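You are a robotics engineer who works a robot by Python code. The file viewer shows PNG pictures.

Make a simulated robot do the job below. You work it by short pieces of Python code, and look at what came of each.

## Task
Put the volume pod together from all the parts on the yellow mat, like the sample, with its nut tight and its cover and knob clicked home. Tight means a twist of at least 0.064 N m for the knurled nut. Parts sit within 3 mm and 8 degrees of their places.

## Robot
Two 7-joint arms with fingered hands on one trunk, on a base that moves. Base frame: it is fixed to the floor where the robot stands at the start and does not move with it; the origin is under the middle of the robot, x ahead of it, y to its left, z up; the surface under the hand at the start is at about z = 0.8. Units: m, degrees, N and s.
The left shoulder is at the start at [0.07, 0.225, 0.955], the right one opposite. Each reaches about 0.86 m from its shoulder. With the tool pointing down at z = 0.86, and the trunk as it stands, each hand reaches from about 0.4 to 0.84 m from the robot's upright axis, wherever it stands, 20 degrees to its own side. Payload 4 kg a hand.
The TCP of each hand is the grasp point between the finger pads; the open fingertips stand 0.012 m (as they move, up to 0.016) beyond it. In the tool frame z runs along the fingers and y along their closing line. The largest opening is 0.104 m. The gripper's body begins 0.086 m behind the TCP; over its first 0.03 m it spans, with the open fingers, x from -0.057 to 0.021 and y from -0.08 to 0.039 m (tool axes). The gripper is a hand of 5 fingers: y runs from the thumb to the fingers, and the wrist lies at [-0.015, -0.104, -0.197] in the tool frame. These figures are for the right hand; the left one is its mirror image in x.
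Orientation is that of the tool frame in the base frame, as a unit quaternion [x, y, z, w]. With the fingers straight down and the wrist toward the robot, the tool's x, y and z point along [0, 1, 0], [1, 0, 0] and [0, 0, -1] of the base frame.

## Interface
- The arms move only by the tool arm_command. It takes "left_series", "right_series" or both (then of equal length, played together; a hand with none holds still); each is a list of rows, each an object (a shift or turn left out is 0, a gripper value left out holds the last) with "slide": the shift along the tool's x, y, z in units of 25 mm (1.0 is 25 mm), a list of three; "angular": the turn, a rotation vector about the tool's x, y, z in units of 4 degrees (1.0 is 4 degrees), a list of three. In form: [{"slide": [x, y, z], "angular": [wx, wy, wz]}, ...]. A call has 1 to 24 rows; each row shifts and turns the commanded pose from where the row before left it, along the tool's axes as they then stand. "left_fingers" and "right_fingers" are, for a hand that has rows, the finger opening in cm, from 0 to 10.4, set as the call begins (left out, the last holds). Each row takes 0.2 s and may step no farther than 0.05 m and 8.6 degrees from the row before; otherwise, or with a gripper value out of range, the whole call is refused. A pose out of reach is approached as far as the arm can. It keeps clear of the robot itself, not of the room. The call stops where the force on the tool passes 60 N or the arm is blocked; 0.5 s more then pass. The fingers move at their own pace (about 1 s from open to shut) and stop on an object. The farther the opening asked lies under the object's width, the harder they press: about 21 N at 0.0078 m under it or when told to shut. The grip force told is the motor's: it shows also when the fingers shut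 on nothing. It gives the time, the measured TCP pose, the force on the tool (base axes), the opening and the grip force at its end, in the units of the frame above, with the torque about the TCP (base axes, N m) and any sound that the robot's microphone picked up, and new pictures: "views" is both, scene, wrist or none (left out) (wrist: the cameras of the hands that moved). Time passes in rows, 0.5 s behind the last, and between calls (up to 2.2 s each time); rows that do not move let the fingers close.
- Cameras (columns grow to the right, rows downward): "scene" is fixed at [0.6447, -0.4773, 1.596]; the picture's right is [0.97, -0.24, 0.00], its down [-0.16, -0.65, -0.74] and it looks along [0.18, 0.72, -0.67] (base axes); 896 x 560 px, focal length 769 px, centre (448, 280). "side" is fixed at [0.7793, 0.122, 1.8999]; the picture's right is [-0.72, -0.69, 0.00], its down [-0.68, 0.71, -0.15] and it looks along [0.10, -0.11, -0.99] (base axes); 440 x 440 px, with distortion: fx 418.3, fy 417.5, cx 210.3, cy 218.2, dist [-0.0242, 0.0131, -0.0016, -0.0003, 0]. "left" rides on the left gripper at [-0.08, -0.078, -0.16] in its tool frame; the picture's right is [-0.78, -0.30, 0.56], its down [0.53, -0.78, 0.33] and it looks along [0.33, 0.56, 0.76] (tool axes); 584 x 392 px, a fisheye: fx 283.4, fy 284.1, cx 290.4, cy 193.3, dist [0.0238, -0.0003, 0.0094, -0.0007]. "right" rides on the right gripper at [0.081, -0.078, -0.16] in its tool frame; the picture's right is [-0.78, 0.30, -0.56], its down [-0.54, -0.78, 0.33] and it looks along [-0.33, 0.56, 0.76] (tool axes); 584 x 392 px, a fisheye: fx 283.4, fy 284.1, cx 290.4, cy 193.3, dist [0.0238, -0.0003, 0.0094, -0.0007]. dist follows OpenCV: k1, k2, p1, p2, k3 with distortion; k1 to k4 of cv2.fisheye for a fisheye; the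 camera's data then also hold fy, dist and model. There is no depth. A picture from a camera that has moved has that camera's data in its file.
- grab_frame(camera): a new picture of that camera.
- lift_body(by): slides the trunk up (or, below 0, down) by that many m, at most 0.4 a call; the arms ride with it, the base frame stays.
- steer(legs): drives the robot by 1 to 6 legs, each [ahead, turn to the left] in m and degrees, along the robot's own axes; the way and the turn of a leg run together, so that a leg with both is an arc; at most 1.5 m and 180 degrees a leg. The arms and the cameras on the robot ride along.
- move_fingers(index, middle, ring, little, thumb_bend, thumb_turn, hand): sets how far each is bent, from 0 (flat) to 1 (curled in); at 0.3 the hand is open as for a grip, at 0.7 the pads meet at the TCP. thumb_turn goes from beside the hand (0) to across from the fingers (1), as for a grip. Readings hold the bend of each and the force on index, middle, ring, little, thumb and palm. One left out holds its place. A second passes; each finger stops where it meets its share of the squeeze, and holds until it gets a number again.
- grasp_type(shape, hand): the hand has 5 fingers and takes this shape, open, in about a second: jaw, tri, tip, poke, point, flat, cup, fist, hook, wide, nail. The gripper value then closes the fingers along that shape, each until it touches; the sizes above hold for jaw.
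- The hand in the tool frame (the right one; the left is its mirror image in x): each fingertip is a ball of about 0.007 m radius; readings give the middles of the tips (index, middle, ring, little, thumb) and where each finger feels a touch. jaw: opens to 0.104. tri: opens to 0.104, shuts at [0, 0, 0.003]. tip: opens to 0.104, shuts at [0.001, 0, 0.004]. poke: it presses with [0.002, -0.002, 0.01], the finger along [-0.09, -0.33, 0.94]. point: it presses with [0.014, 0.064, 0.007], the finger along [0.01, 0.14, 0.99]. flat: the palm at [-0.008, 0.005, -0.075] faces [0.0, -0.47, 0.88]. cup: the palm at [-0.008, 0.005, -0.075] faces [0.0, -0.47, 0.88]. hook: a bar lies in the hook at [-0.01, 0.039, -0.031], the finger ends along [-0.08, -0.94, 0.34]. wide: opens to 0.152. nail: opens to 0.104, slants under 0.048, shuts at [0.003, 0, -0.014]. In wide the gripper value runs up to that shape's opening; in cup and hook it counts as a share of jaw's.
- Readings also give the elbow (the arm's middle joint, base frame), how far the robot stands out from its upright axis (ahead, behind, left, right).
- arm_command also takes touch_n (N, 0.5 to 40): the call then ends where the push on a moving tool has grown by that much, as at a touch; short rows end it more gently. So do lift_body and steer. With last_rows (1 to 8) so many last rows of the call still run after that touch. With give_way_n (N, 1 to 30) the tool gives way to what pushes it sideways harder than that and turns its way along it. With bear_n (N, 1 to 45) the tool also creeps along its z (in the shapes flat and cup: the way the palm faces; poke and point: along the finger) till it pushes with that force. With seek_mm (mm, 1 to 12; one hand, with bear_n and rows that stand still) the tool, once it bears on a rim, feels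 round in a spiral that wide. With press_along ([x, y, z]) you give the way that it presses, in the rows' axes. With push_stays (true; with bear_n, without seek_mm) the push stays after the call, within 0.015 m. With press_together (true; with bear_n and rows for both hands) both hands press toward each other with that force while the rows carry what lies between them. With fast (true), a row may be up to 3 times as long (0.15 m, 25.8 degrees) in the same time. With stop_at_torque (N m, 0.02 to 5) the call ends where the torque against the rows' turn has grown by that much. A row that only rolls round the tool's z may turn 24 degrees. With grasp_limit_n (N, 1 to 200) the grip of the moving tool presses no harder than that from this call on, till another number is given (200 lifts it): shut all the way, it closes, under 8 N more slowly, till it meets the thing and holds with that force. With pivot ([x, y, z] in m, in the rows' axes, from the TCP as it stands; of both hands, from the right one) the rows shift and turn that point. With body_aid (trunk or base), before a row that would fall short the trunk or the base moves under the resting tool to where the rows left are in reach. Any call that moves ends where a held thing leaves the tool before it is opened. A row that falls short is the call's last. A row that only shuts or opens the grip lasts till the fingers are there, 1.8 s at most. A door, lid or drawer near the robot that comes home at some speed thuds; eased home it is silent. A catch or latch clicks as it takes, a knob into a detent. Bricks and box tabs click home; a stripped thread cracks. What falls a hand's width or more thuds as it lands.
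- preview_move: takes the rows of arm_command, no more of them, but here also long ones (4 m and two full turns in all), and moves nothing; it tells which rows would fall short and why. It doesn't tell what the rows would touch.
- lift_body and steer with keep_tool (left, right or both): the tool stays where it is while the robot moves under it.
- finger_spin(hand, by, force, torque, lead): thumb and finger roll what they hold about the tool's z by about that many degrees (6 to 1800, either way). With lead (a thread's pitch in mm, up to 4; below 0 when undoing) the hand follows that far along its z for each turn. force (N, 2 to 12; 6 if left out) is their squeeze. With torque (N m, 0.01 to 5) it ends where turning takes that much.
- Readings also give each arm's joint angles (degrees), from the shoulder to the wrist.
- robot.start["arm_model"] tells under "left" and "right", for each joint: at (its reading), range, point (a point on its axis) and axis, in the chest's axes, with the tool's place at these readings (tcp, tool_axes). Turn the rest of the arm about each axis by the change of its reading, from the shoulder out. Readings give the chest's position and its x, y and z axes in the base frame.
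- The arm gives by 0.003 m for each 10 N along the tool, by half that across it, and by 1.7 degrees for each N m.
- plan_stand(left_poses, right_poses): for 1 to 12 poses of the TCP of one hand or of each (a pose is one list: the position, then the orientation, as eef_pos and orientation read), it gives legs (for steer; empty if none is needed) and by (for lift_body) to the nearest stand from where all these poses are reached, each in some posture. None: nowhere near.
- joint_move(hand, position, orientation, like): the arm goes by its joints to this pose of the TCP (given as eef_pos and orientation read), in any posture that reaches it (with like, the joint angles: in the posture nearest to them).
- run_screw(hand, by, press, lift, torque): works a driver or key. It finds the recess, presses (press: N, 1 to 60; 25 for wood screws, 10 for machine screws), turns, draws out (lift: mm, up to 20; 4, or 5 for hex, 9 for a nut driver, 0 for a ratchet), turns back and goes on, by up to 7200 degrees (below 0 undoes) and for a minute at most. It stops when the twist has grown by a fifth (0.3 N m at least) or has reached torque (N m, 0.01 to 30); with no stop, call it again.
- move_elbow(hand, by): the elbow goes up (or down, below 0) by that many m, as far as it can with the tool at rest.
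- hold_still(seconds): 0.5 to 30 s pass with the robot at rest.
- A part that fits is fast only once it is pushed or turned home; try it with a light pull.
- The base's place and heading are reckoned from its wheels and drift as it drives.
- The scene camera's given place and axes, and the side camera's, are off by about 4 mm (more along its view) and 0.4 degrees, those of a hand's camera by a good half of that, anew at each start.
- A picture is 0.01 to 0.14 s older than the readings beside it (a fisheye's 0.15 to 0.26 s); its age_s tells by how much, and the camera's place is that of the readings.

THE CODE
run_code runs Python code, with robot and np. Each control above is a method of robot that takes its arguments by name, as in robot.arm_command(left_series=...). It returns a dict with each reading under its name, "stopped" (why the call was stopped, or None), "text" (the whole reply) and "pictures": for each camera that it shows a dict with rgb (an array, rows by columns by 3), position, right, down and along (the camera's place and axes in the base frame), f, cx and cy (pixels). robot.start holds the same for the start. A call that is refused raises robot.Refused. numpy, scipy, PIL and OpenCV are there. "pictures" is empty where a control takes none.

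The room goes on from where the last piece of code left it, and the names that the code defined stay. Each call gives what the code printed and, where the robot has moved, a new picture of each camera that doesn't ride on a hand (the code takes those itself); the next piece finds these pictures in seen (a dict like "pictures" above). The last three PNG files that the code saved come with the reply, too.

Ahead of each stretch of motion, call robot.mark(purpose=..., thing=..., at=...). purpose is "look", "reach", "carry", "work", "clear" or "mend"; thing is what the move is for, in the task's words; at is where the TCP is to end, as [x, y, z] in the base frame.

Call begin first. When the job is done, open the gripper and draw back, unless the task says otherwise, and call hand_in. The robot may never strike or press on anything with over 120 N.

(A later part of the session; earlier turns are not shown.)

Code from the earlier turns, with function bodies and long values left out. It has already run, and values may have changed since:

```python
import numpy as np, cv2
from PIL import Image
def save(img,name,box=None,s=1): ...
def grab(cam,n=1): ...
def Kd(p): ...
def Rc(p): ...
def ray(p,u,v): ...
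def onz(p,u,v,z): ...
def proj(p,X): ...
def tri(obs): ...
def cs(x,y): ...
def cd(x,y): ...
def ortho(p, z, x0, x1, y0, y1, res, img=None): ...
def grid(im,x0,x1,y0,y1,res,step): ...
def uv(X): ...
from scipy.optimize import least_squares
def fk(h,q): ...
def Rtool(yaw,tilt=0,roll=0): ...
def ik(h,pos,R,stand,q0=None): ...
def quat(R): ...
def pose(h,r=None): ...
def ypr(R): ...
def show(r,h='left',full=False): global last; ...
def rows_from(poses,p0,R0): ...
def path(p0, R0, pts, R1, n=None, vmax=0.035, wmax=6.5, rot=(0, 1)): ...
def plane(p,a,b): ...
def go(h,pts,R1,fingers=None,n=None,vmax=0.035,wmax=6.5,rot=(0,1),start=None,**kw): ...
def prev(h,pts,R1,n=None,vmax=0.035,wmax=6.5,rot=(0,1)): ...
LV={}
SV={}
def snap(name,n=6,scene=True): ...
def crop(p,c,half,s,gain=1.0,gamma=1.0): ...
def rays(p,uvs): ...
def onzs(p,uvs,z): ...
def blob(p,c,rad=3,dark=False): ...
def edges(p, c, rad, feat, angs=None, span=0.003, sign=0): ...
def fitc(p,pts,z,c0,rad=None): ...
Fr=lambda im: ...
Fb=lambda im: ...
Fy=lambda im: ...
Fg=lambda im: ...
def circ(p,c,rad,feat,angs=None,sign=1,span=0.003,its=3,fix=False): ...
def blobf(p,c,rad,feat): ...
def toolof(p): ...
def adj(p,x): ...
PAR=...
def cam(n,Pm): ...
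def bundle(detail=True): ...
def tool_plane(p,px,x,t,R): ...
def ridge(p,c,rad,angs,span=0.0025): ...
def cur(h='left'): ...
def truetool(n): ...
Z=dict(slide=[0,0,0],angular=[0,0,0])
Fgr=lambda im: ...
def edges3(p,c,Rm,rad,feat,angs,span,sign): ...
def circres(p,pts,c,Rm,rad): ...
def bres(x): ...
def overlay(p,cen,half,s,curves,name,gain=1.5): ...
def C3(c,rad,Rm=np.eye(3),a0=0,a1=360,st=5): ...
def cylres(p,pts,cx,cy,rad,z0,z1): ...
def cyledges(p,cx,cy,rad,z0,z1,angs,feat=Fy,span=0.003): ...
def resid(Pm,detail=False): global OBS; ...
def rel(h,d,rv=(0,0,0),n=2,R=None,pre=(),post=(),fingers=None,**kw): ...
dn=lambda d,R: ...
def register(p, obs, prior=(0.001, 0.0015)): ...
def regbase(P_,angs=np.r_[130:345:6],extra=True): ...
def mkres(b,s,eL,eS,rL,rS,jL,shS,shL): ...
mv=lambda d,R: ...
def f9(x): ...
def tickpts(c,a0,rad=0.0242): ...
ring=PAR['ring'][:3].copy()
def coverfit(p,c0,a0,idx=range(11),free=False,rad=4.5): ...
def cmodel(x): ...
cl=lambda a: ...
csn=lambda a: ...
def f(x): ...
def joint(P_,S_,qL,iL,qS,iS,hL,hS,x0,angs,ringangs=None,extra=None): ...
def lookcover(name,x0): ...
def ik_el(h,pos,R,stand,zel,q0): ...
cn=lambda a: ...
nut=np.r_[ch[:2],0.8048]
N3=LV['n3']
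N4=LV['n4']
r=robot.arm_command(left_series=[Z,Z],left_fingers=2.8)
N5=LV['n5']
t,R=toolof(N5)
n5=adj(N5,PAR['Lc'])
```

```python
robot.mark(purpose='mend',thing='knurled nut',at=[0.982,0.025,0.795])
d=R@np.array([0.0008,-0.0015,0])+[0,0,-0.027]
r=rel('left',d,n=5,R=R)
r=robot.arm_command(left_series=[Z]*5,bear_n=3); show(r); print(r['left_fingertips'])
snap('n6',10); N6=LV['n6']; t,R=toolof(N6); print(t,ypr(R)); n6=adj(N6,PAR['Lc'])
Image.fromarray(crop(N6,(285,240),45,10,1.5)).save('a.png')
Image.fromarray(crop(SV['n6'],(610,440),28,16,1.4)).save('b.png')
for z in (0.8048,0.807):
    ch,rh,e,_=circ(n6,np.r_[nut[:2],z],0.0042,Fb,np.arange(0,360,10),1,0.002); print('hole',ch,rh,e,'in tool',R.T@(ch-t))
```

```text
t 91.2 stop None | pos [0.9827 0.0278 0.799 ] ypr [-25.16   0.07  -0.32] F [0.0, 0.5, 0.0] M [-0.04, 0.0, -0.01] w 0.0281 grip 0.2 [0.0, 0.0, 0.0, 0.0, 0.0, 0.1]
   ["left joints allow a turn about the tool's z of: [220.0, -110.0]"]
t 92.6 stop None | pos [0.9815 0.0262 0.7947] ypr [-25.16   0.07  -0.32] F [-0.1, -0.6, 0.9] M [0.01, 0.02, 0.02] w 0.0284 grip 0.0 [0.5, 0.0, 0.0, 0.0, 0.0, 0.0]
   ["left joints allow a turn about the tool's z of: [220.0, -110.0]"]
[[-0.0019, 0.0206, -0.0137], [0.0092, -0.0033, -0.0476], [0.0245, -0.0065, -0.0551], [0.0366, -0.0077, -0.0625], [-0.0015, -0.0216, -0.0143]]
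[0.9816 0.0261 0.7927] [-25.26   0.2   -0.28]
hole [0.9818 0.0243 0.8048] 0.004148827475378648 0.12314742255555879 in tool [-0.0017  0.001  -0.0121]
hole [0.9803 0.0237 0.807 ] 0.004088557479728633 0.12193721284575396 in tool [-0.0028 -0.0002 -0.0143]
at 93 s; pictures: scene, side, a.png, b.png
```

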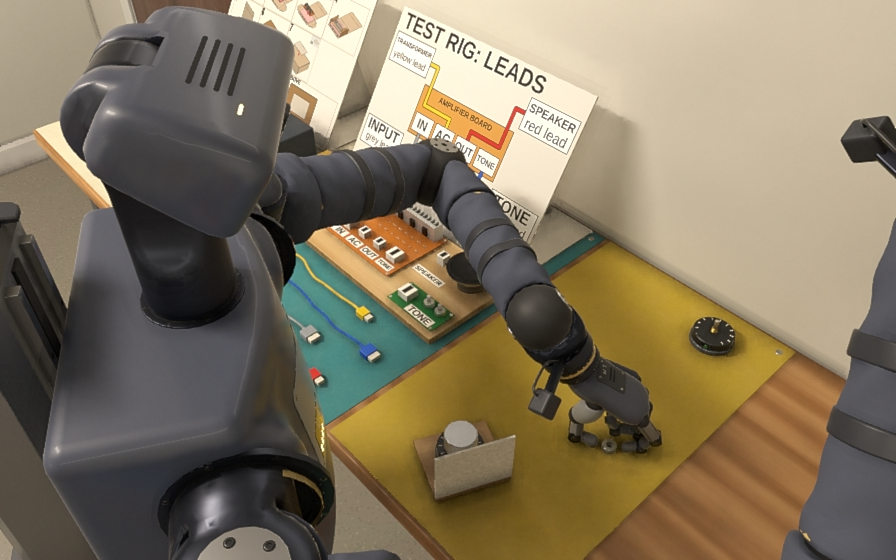

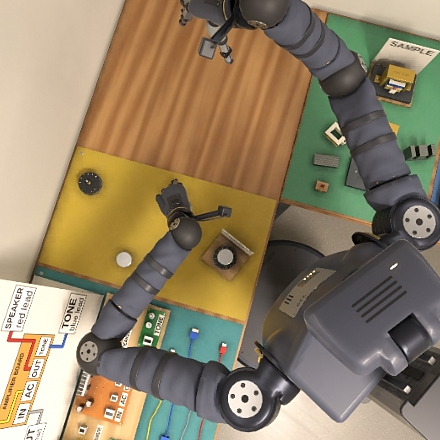

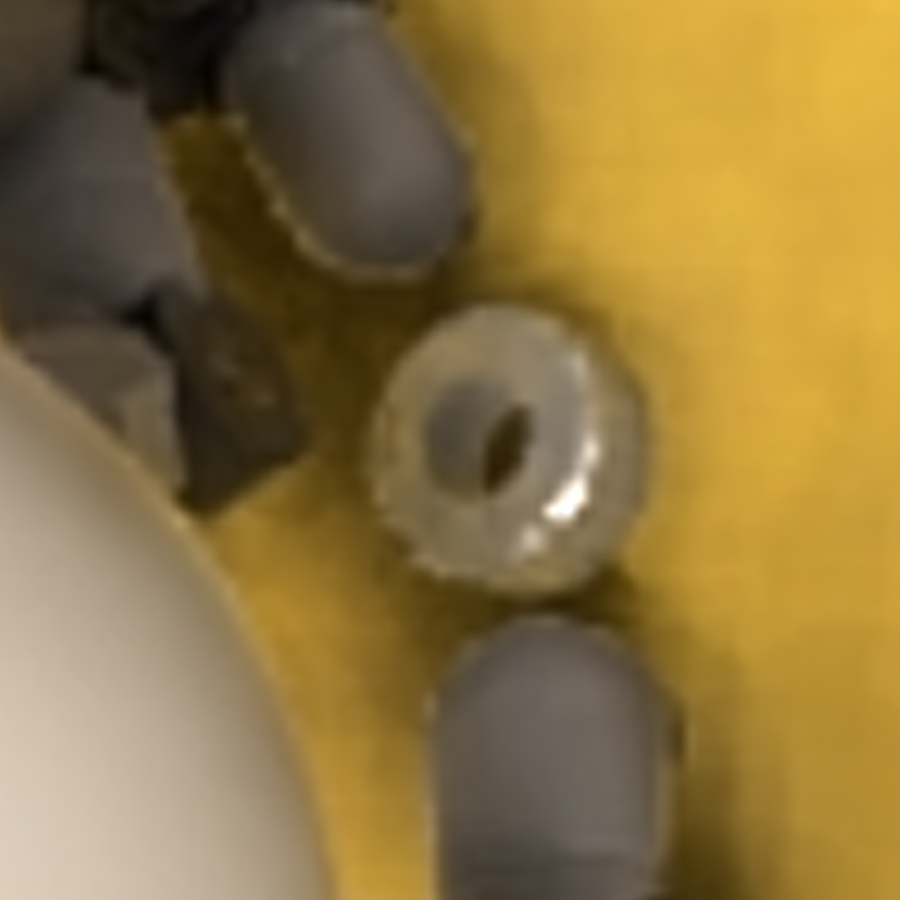

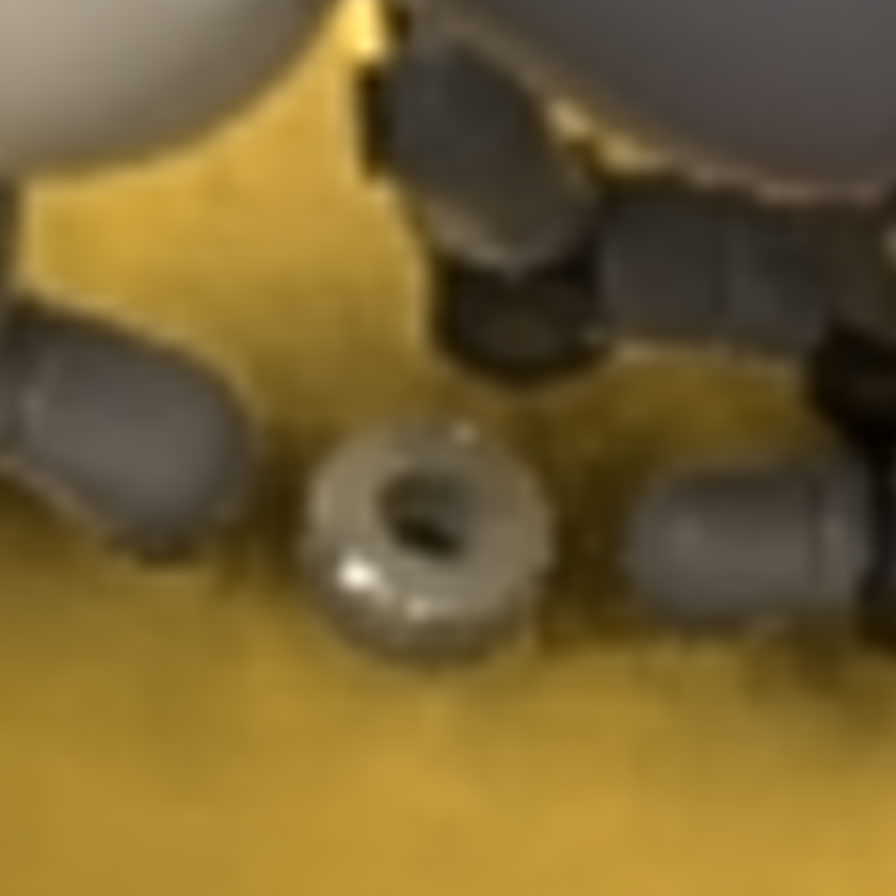

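```python
r=robot.arm_command(left_series=[Z]*7,bear_n=3); show(r); print(r['left_fingertips'])
r=robot.arm_command(left_series=[Z]*3,left_fingers=0,grasp_limit_n=5,bear_n=3); show(r); print(r['left_fingertips'])
snap('n7',10); N7=LV['n7']; t,R=toolof(N7); print(t,ypr(R)); n7=adj(N7,PAR['Lc'])
Image.fromarray(crop(N7,(285,240),45,10,1.5)).save('a.png')
Image.fromarray(crop(SV['n7'],(610,440),28,16,1.4)).save('b.png')
```

```text
t 94.4 stop None | pos [0.9818 0.0262 0.7942] ypr [-25.16   0.29  -0.18] F [0.6, -0.2, 2.7] M [0.01, -0.03, 0.06] w 0.0286 grip 0.0 [3.1, 0.1, 0.0, 0.1, 0.1, 0.1]
   ["left joints allow a turn about the tool's z of: [220.0, -110.0]"]
[[-0.0019, 0.0206, -0.0137], [0.0092, -0.0033, -0.0476], [0.0245, -0.0065, -0.0551], [0.0366, -0.0077, -0.0625], [-0.0015, -0.0216, -0.0143]]
t 95.9 stop None | pos [0.9817 0.026  0.7926] ypr [-25.16   0.23  -0.28] F [0.9, -0.5, 2.4] M [-0.03, -0.03, 0.0] w 0.0142 grip 5.4 [6.2, 0.1, 0.0, 0.0, 3.8, 0.0]
   ["left joints allow a turn about the tool's z of: [220.0, -110.0]"]
[[-0.0027, 0.0126, -0.0138], [0.0095, -0.0043, -0.0497], [0.0251, -0.007, -0.058], [0.0365, -0.008, -0.0639], [-0.0031, -0.0143, -0.0157]]
[0.9814 0.027  0.7918] [-25.22   0.31  -0.32]
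at 96 s; pictures: scene, side, a.png, b.png
```

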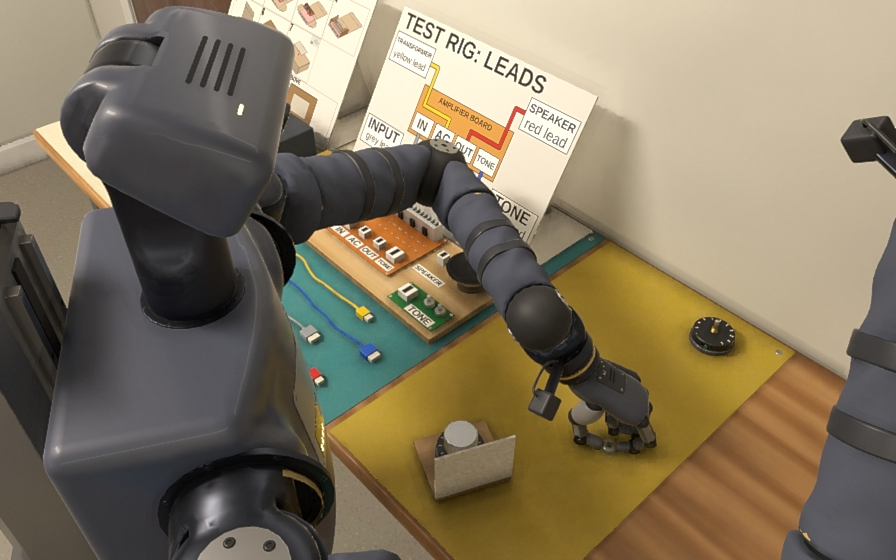

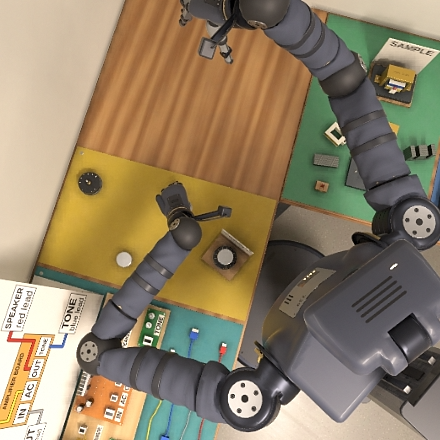

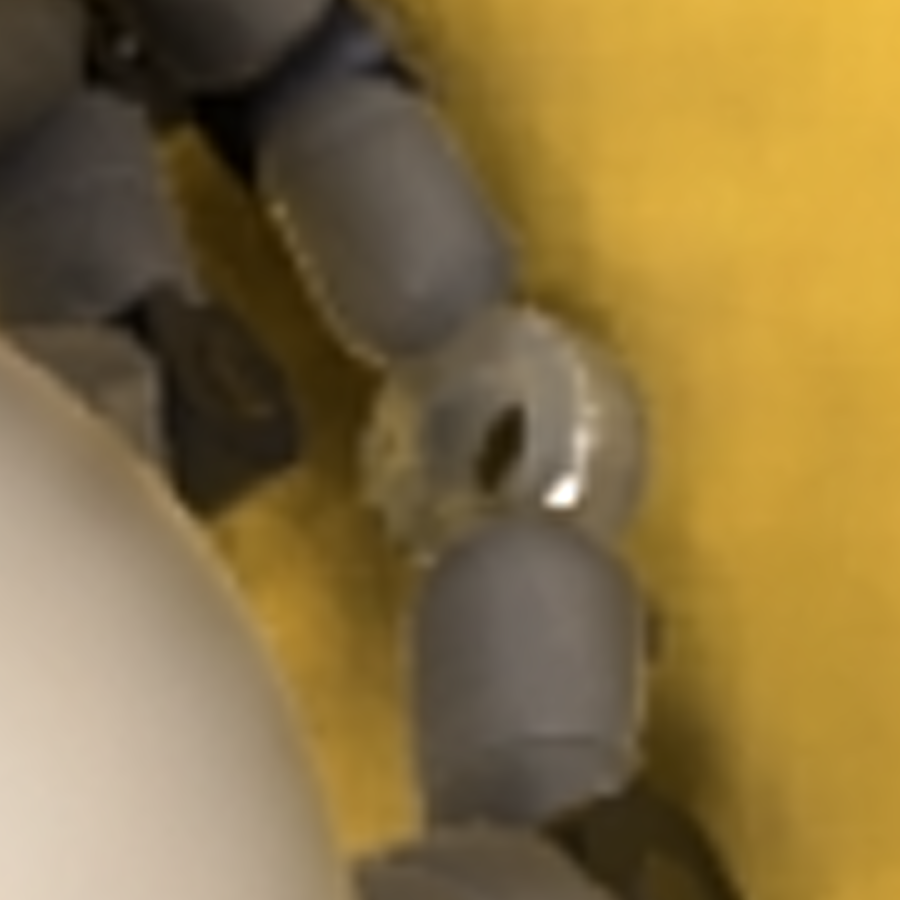

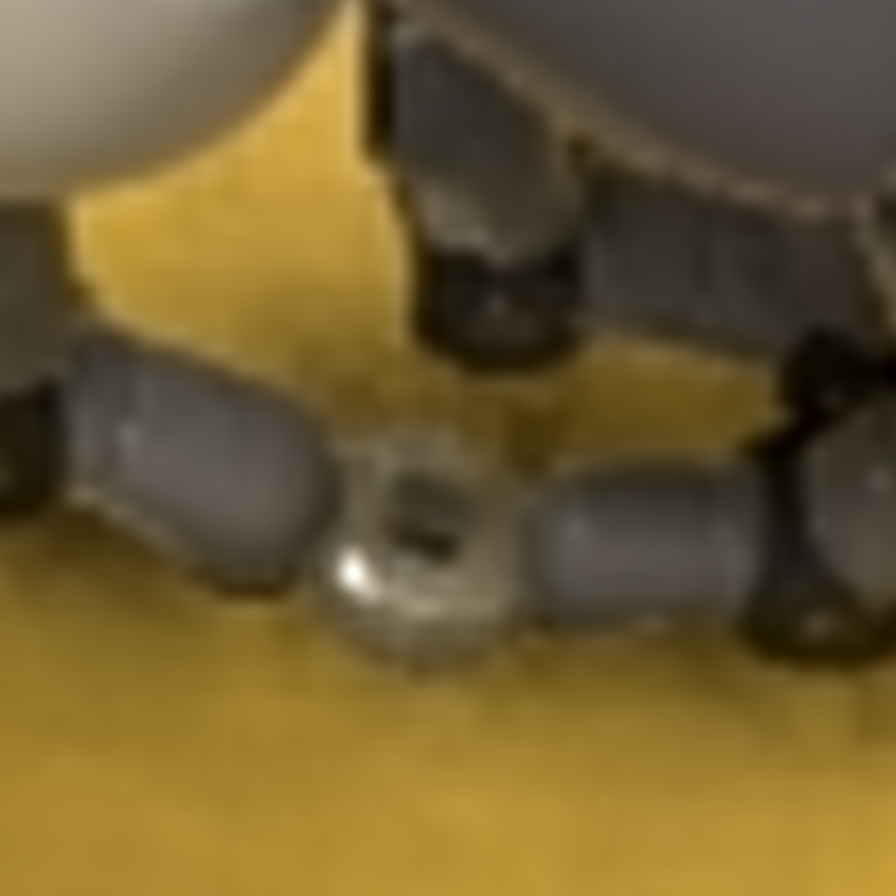

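```python
robot.mark(purpose='carry',thing='knurled nut onto the shaft',at=[1.194,0.160,0.838])
R=pose('left')[1]
r=robot.arm_command(left_series=[dn(-0.005,R),dn(-0.008,R),dn(-0.008,R)]); show(r); print(r['left_fingertips'])
snap('n8',10); N8=LV['n8']; t,R=toolof(N8); print(t,ypr(R))
Image.fromarray(crop(N8,(285,240),45,10,1.5)).save('a.png')
Image.fromarray(crop(SV['n8'],(612,430),28,16,1.4)).save('b.png')
```

```text
t 96.9 stop None | pos [0.9819 0.026  0.8128] ypr [-25.16   0.07  -0.32] F [0.2, 0.3, -0.2] M [0.03, 0.0, -0.01] w 0.0123 grip 5.0 [4.3, 0.0, 0.1, 0.0, 4.2, 0.1]
   ["left joints allow a turn about the tool's z of: [220.0, -110.0]"]
[[-0.0027, 0.0126, -0.0138], [0.0097, -0.003, -0.0562], [0.0248, -0.0062, -0.0628], [0.0363, -0.0063, -0.0697], [-0.0029, -0.0148, -0.0147]]
[0.9813 0.0263 0.8118] [-25.24   0.25  -0.18]
at 97 s; pictures: scene, side, a.png, b.png
```

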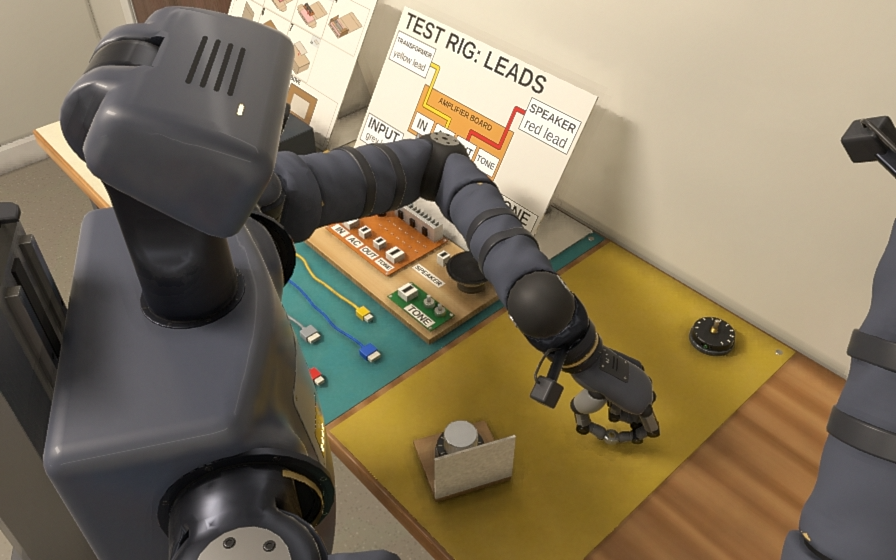

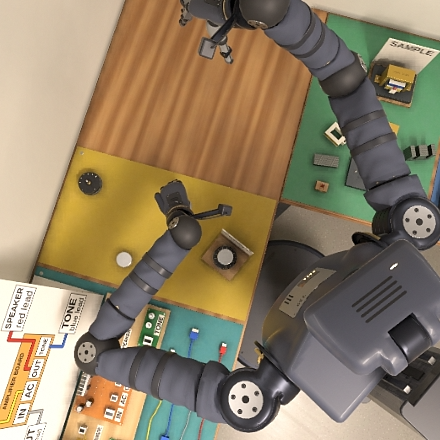

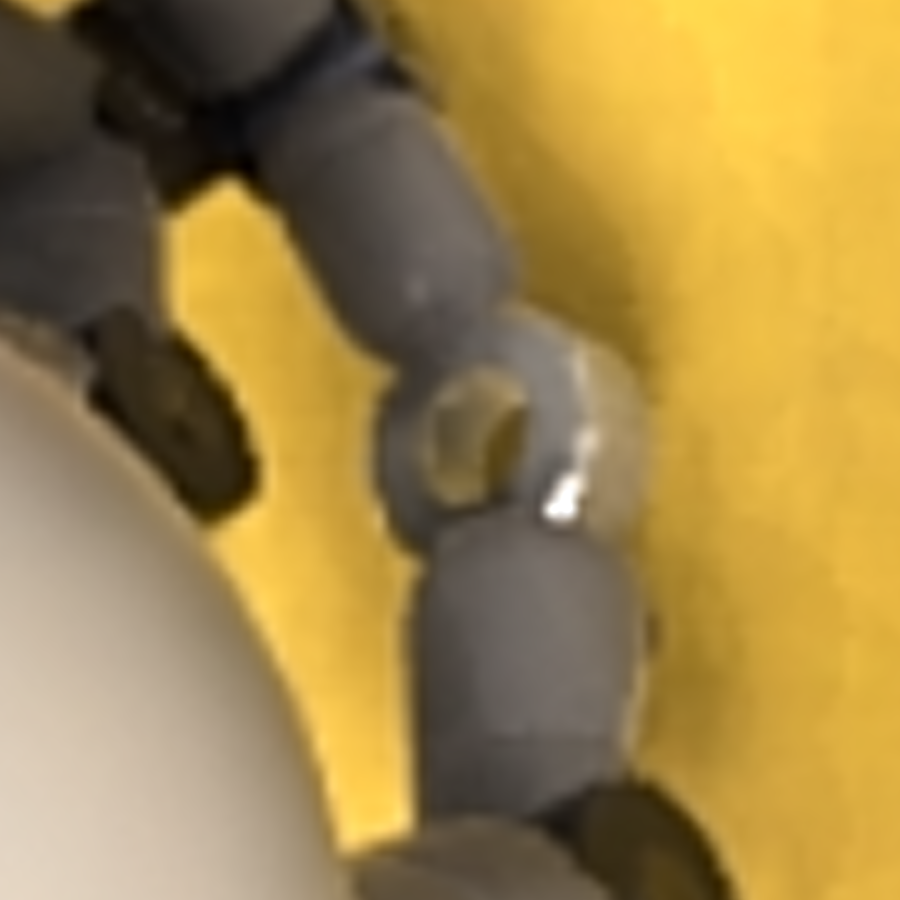

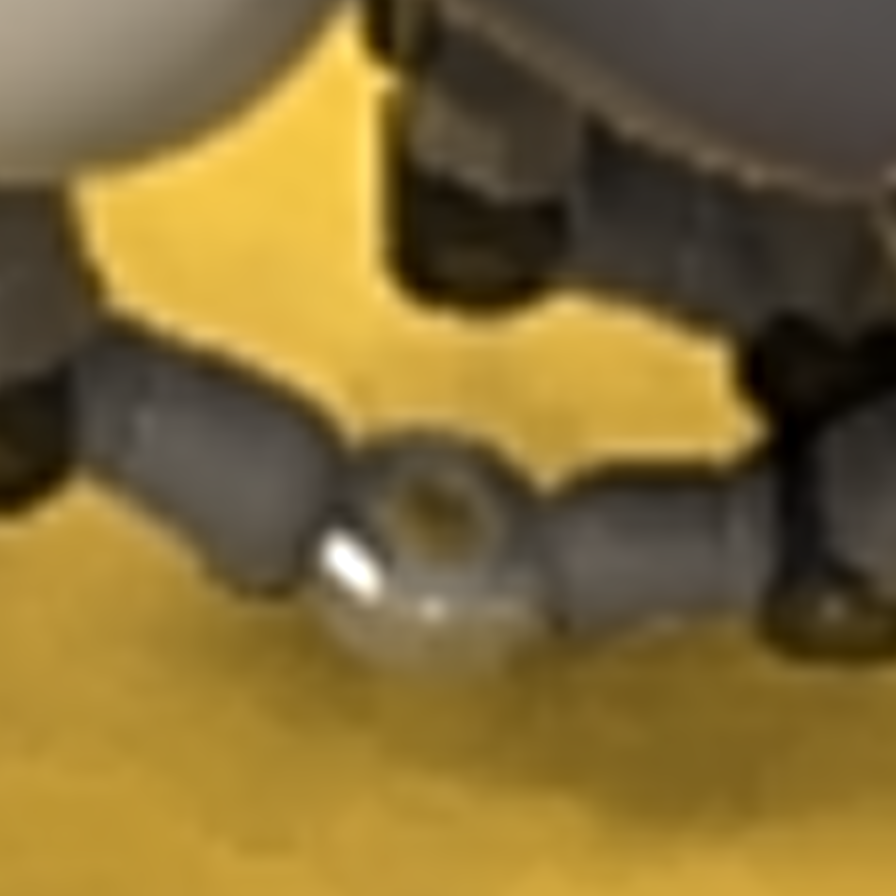

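```python
sn=adj(SV['n1'],PAR['S']); iS1=[1,2,3,4,6,7,8,9,10]
x0=np.r_[ring[:2],0.8185,np.radians(222.3),0,0]
q=np.array([blob(SV['n1'],u,2.6) for u in proj(sn,cmodel(x0)[0][iS1])])
s_=least_squares(lambda x:(proj(sn,cmodel(np.r_[x[:2],0.8185,x[2],0,0])[0][iS1])-q).ravel(),[*ring[:2],x0[3]],loss='soft_l1',f_scale=.4,x_scale=[.001,.001,.02]); print(s_.x,np.degrees(s_.x[2]),s_.fun.round(1))
pod=s_.x[:2].copy(); podyaw=s_.x[2]
t0,R0t=toolof(N8); nit=np.array([-0.0025,-0.0005,-0.0065]); Rp=Rtool(-25)
tgt=np.r_[pod,0.8435]-Rp@nit
robot.mark(purpose='carry',thing='knurled nut onto the shaft',at=tgt.tolist())
r=go('left',[t0+[0.01,0.005,0.05],(t0+tgt)/2+[0,0,0.05],tgt+[-0.01,-0.005,0.03],tgt],Rp,start=(t0,R0t),n=16)
print(r['left_fingertips'])
snap('n9',12); N9=LV['n9']; t,R=toolof(N9); print(t,ypr(R),tgt)
Image.fromarray(crop(N9,(305,248),55,8.5,1.6)).save('a.png')
Image.fromarray(crop(SV['n9'],(717,324),32,14,1.6)).save('b.png')
```

```text
[1.1929 0.1611 3.8642] 221.40416568503628 [-0.3 -0.3 -0.1 -0.3  0.5  1.3 -0.2  2.9  0.   0.  -0.1 -0.1  0.4 -0.  -0.1 -0.2  0.1  0. ]
t 100.6 stop None | pos [1.1944 0.1657 0.8374] ypr [-24.75  -0.19   0.12] F [0.6, 0.4, -0.5] M [-0.03, -0.01, 0.01] w 0.0123 grip 5.3 [4.0, 0.0, 0.0, 0.0, 4.1, 0.0]
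   ["left joints allow a turn about the tool's z of: [60.0, -120.0]"]
[[-0.0027, 0.0126, -0.0138], [0.0097, -0.003, -0.0562], [0.0248, -0.0062, -0.0628], [0.0363, -0.0063, -0.0697], [-0.0029, -0.0148, -0.0147]]
[1.1949 0.1663 0.8362] [-24.85  -0.1    0.23] [1.1944 0.1632 0.837 ]
at 101 s; pictures: scene, side, a.png, b.png
```

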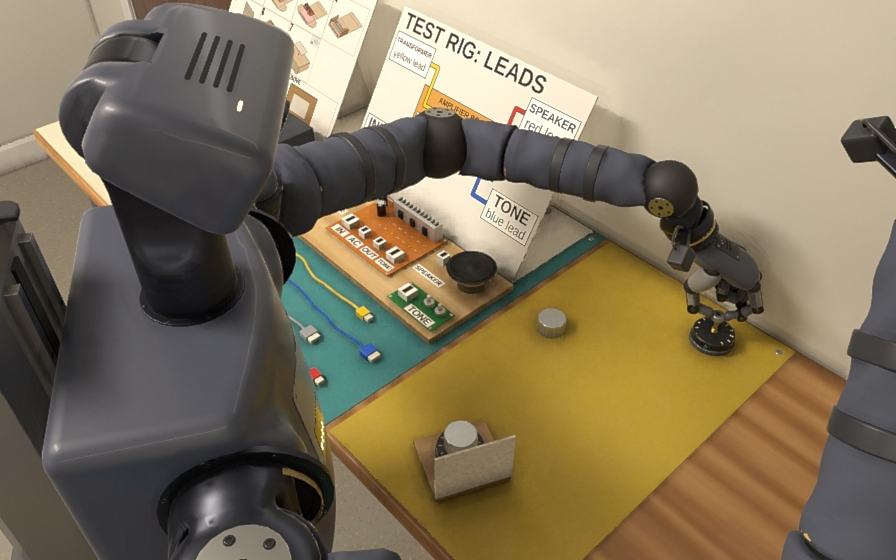

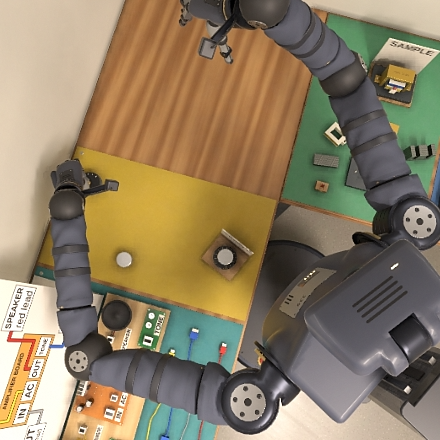

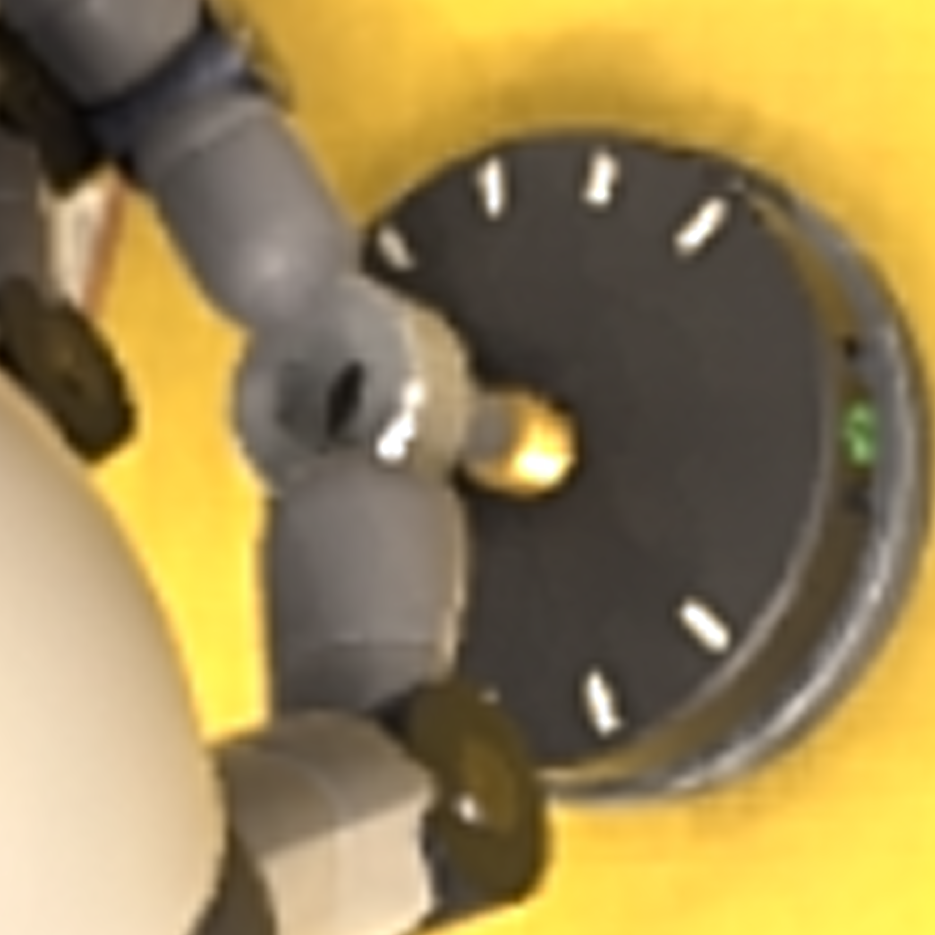

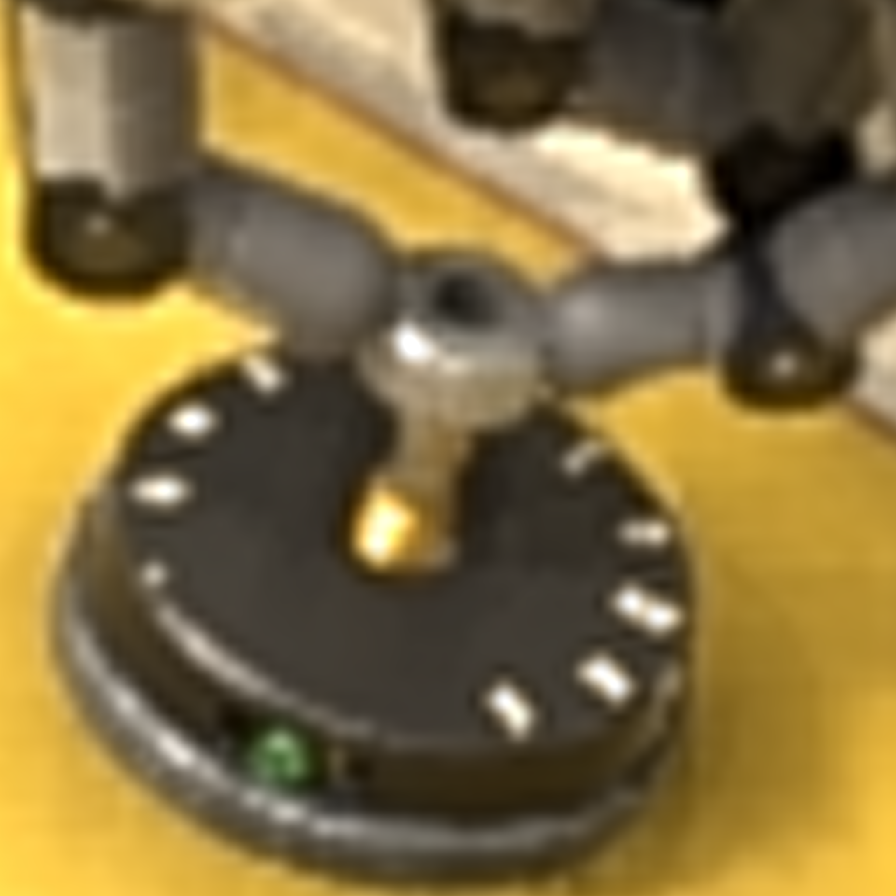

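```python
def podfit(P_,idx,c0=None,yaw=None,rad=4.5,zfix=None,pts=None):
    p=adj(P_,PAR['Lc']); x0=np.r_[pod if c0 is None else c0,0.8185,podyaw if yaw is None else yaw]
    mod=lambda x:cmodel(np.r_[x,0,0])[0][idx]
    q=np.array([blob(P_,u,rad) for u in (proj(p,mod(x0)) if pts is None else pts)])
    f=lambda x:np.r_[(proj(p,mod(x))-q).ravel()/0.2,(x[2]-0.8185)/0.001]
    s=least_squares(f,x0,loss='soft_l1',x_scale=[.001]*3+[.02]); t,R=toolof(P_)
    print('pod',s.x[:3],round(np.degrees(s.x[3]),1),'in tool',R.T@(s.x[:3]-t),'res',f(s.x).round(1),'sd',np.sqrt(np.diag(np.linalg.inv(s.jac.T@s.jac)))[:3])
    return s.x,p
cl=lambda a:np.array(a,float)/8.5+[250,193]
xp,n9=podfit(N9,[0,1,7,8,9,10],pts=cl([(705,625),(601,702),(394,248),(491,186),(601,177),(702,225)]))
t,R=toolof(N9)
for zt in (-0.015,-0.0137,-0.0125):
    X=onz(n9,287.8,239.6,t[2]-zt); print(zt,'nut in tool',R.T@(X-t),'nut - pod',X-xp[:3])
s9=adj(SV['n9'],PAR['S']); print('scene',[onz(s9,685+462/14,292+300/14,z)[:2]-pod for z in (0.849,0.850,0.851)])
X=onz(n9,287.8,239.6,t[2]+0.0137)
cv=[(C3(X,0.00875,st=10),(255,0,0)),(C3(X,0.0042,st=15),(255,0,0)),(C3(X-[0,0,0.0073],0.009,st=10),(0,255,0)),(C3(X-[0,0,0.0073],0.0042,st=15),(0,255,0)),(C3(np.r_[xp[:2],0.8368],0.003,st=20),(0,255,255)),(C3(xp[:3],0.004,st=20),(0,255,255))]
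overlay(n9,(298,242),30,15,cv,'a.png',1.7)
```

```text
pod [1.1942 0.1622 0.8194] 221.7 in tool [-0.0041  0.0011  0.0168] res [ 0.1  0.8 -0.3 -1.3  2.   1.5 -0.6 -0.   0.1 -1.5 -0.2  0.2  0.9] sd [0.0004 0.0001 0.0007]
-0.015 nut in tool [-0.0033 -0.0011 -0.015 ] nut - pod [-0.0017  0.0015  0.0319]
-0.0137 nut in tool [-0.0026 -0.0004 -0.0137] nut - pod [-0.0008  0.0018  0.0306]
-0.0125 nut in tool [-0.002   0.0002 -0.0125] nut - pod [0.     0.0021 0.0294]
scene [array([-0.0002,  0.0028]), array([-0.001,  0.002]), array([-0.0017,  0.0011])]
at 101 s; pictures: a.png
```

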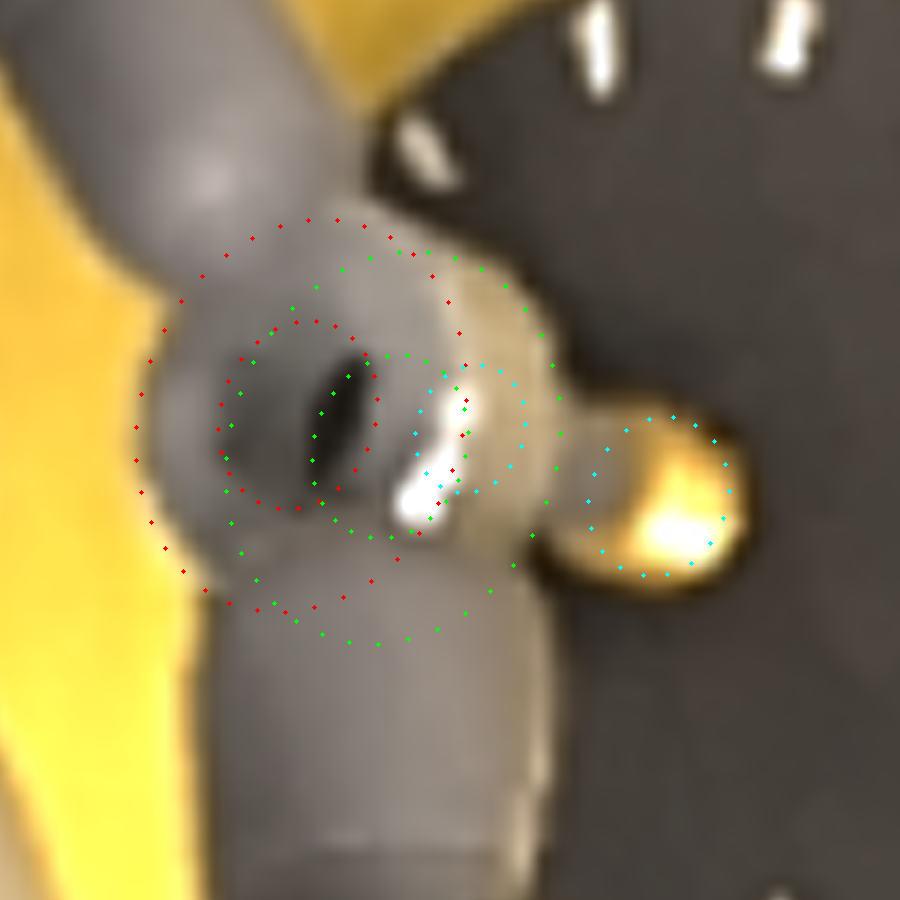

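```python
robot.mark(purpose='carry',thing='knurled nut onto the shaft',at=[1.195,0.164,0.820])
R=pose('left')[1]
r=robot.arm_command(left_series=[mv([0.0005,-0.001,-0.001],R),mv([0.0004,-0.0009,-0.0015],R)]+[dn(0.0015,R)]*6,touch_n=1.5); show(r); print(r['left_fingertips'])
snap('n10',12); N10=LV['n10']; t,R=toolof(N10); print(t,ypr(R))
xp,n10=podfit(N10,[0,1,8,9,10],c0=xp[:2])
X=onz(n10,287.8,239.6,t[2]+0.0137); print('nut - pod',X-xp[:3])
Image.fromarray(crop(N10,(298,242),36,13,1.7)).save('a.png')
Image.fromarray(crop(SV['n10'],(717,324),32,14,1.6)).save('b.png')
```

```text
t 102.5 stop None | pos [1.1949 0.1625 0.8247] ypr [-24.65  -0.13   0.22] F [0.2, -0.2, -0.2] M [-0.05, -0.01, 0.05] w 0.0127 grip 5.2 [5.4, 0.0, 0.1, 0.0, 5.3, 0.0]
   ["left joints allow a turn about the tool's z of: [60.0, -120.0]"]
[[-0.0027, 0.0126, -0.0138], [0.0097, -0.003, -0.0562], [0.0252, -0.0045, -0.0636], [0.0363, -0.0063, -0.0697], [-0.0029, -0.0148, -0.0147]]
[1.1947 0.162  0.825 ] [-24.85  -0.07   0.23]
pod [1.1936 0.1612 0.8182] 221.5 in tool [-0.0012 -0.0006  0.0069] res [-1.3 -0.8  0.7  4.6  0.5 -0.  -0.1 -0.4 -0.1  0.  -0.3] sd [0.0005 0.0001 0.0007]
nut - pod [-0.0004 -0.0015  0.0206]
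at 103 s; pictures: scene, side, a.png, b.png
```

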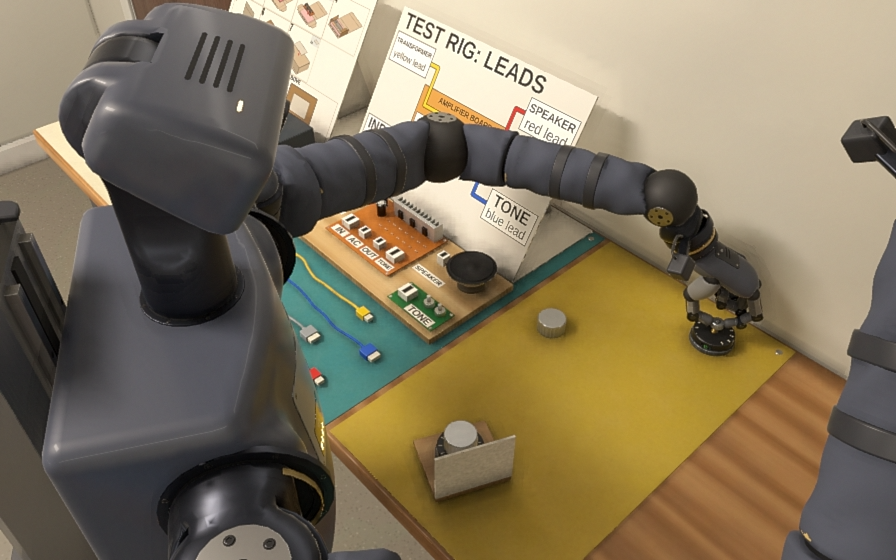

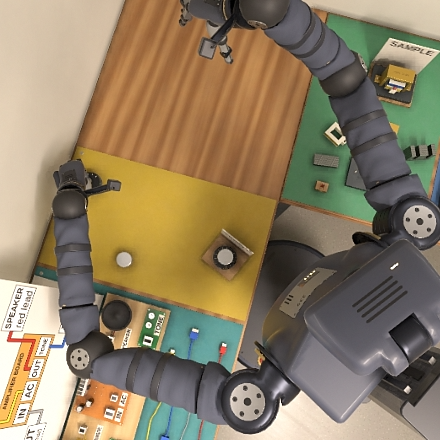

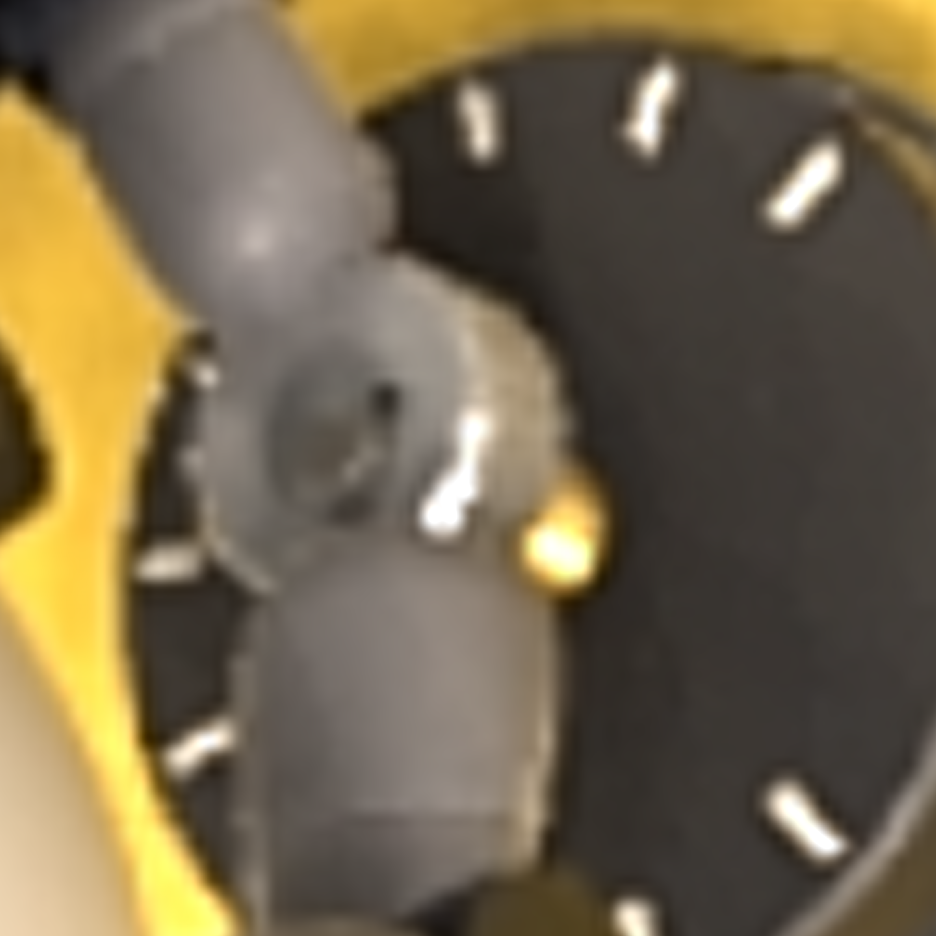

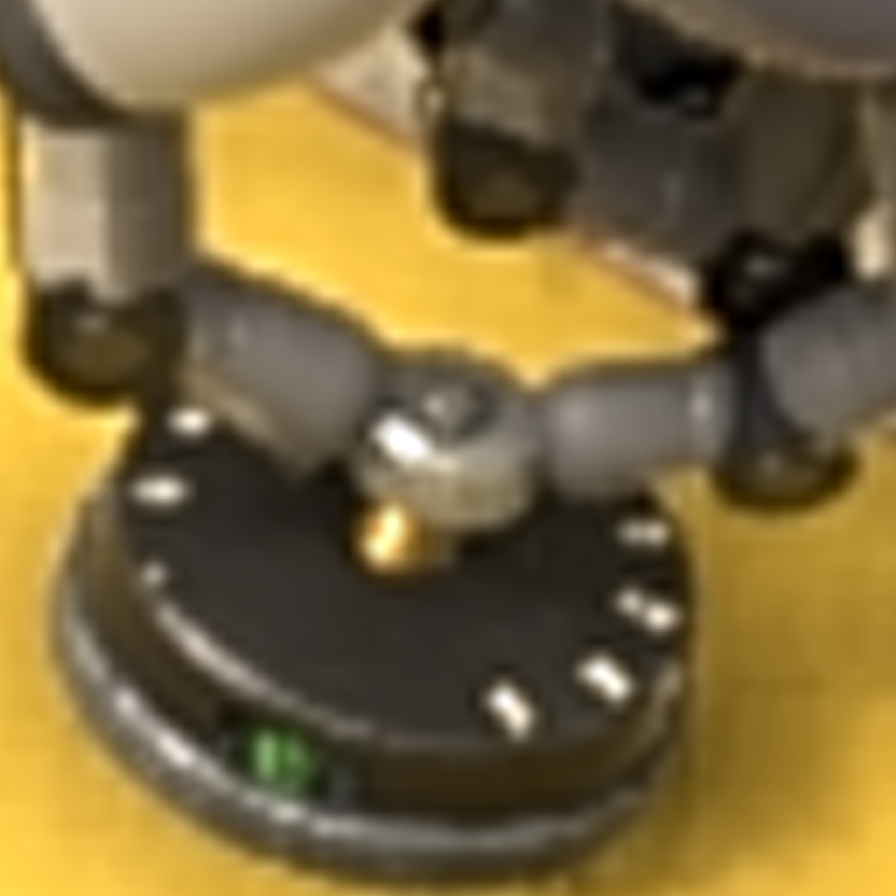

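```python
R=pose('left')[1]
r=robot.arm_command(left_series=[mv([0.0001,0.0008,-0.0008],R)]+[dn(0.001,R)]*10,touch_n=1.5); show(r); print(r['left_fingertips'])
snap('n11',12); N11=LV['n11']; t,R=toolof(N11); print(t,ypr(R))
xp,n11=podfit(N11,[0,4,8,9,10],c0=xp[:2])
X=onz(n11,287.8,239.6,t[2]+0.0137); print('nut - pod',X-xp[:3])
Image.fromarray(crop(N11,(298,242),36,13,1.7)).save('a.png')
Image.fromarray(crop(SV['n11'],(717,324),32,14,1.6)).save('b.png')
```

```text
t 105.3 stop stopped in row 11 (left hand): the force on the tool changed by as much as was asked; the commanded pose now lies on the row's line, as far along as the tool got | pos [1.1959 0.1637 0.8158] ypr [-24.75  -0.03   0.16] F [-0.3, 0.6, 0.9] M [-0.01, -0.02, 0.02] w 0.0132 grip 5.3 [5.9, 0.0, 0.0, 0.0, 6.3, 0.0]
   ["left joints allow a turn about the tool's z of: [60.0, -120.0]", "stopped in row 11 (left hand): the force on the tool changed by as much as was asked; the commanded pose now lies on the row's line, as far along as the tool got"]
[[-0.0027, 0.0126, -0.0138], [0.0097, -0.003, -0.0562], [0.0252, -0.0045, -0.0636], [0.0363, -0.0063, -0.0697], [-0.0029, -0.0148, -0.0147]]
[1.1968 0.1636 0.8151] [-24.87   0.05   0.25]
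pod [1.1936 0.161  0.8204] 221.9 in tool [-0.0037 -0.0018 -0.0053] res [-0.1  1.1 13.9 -5.2 -0.8  0.3 -0.9  0.7  0.6 -0.9  1.9] sd [0.0006 0.0001 0.0009]
nut - pod [0.0017 0.0003 0.0084]
at 105 s; pictures: scene, side, a.png, b.png
```

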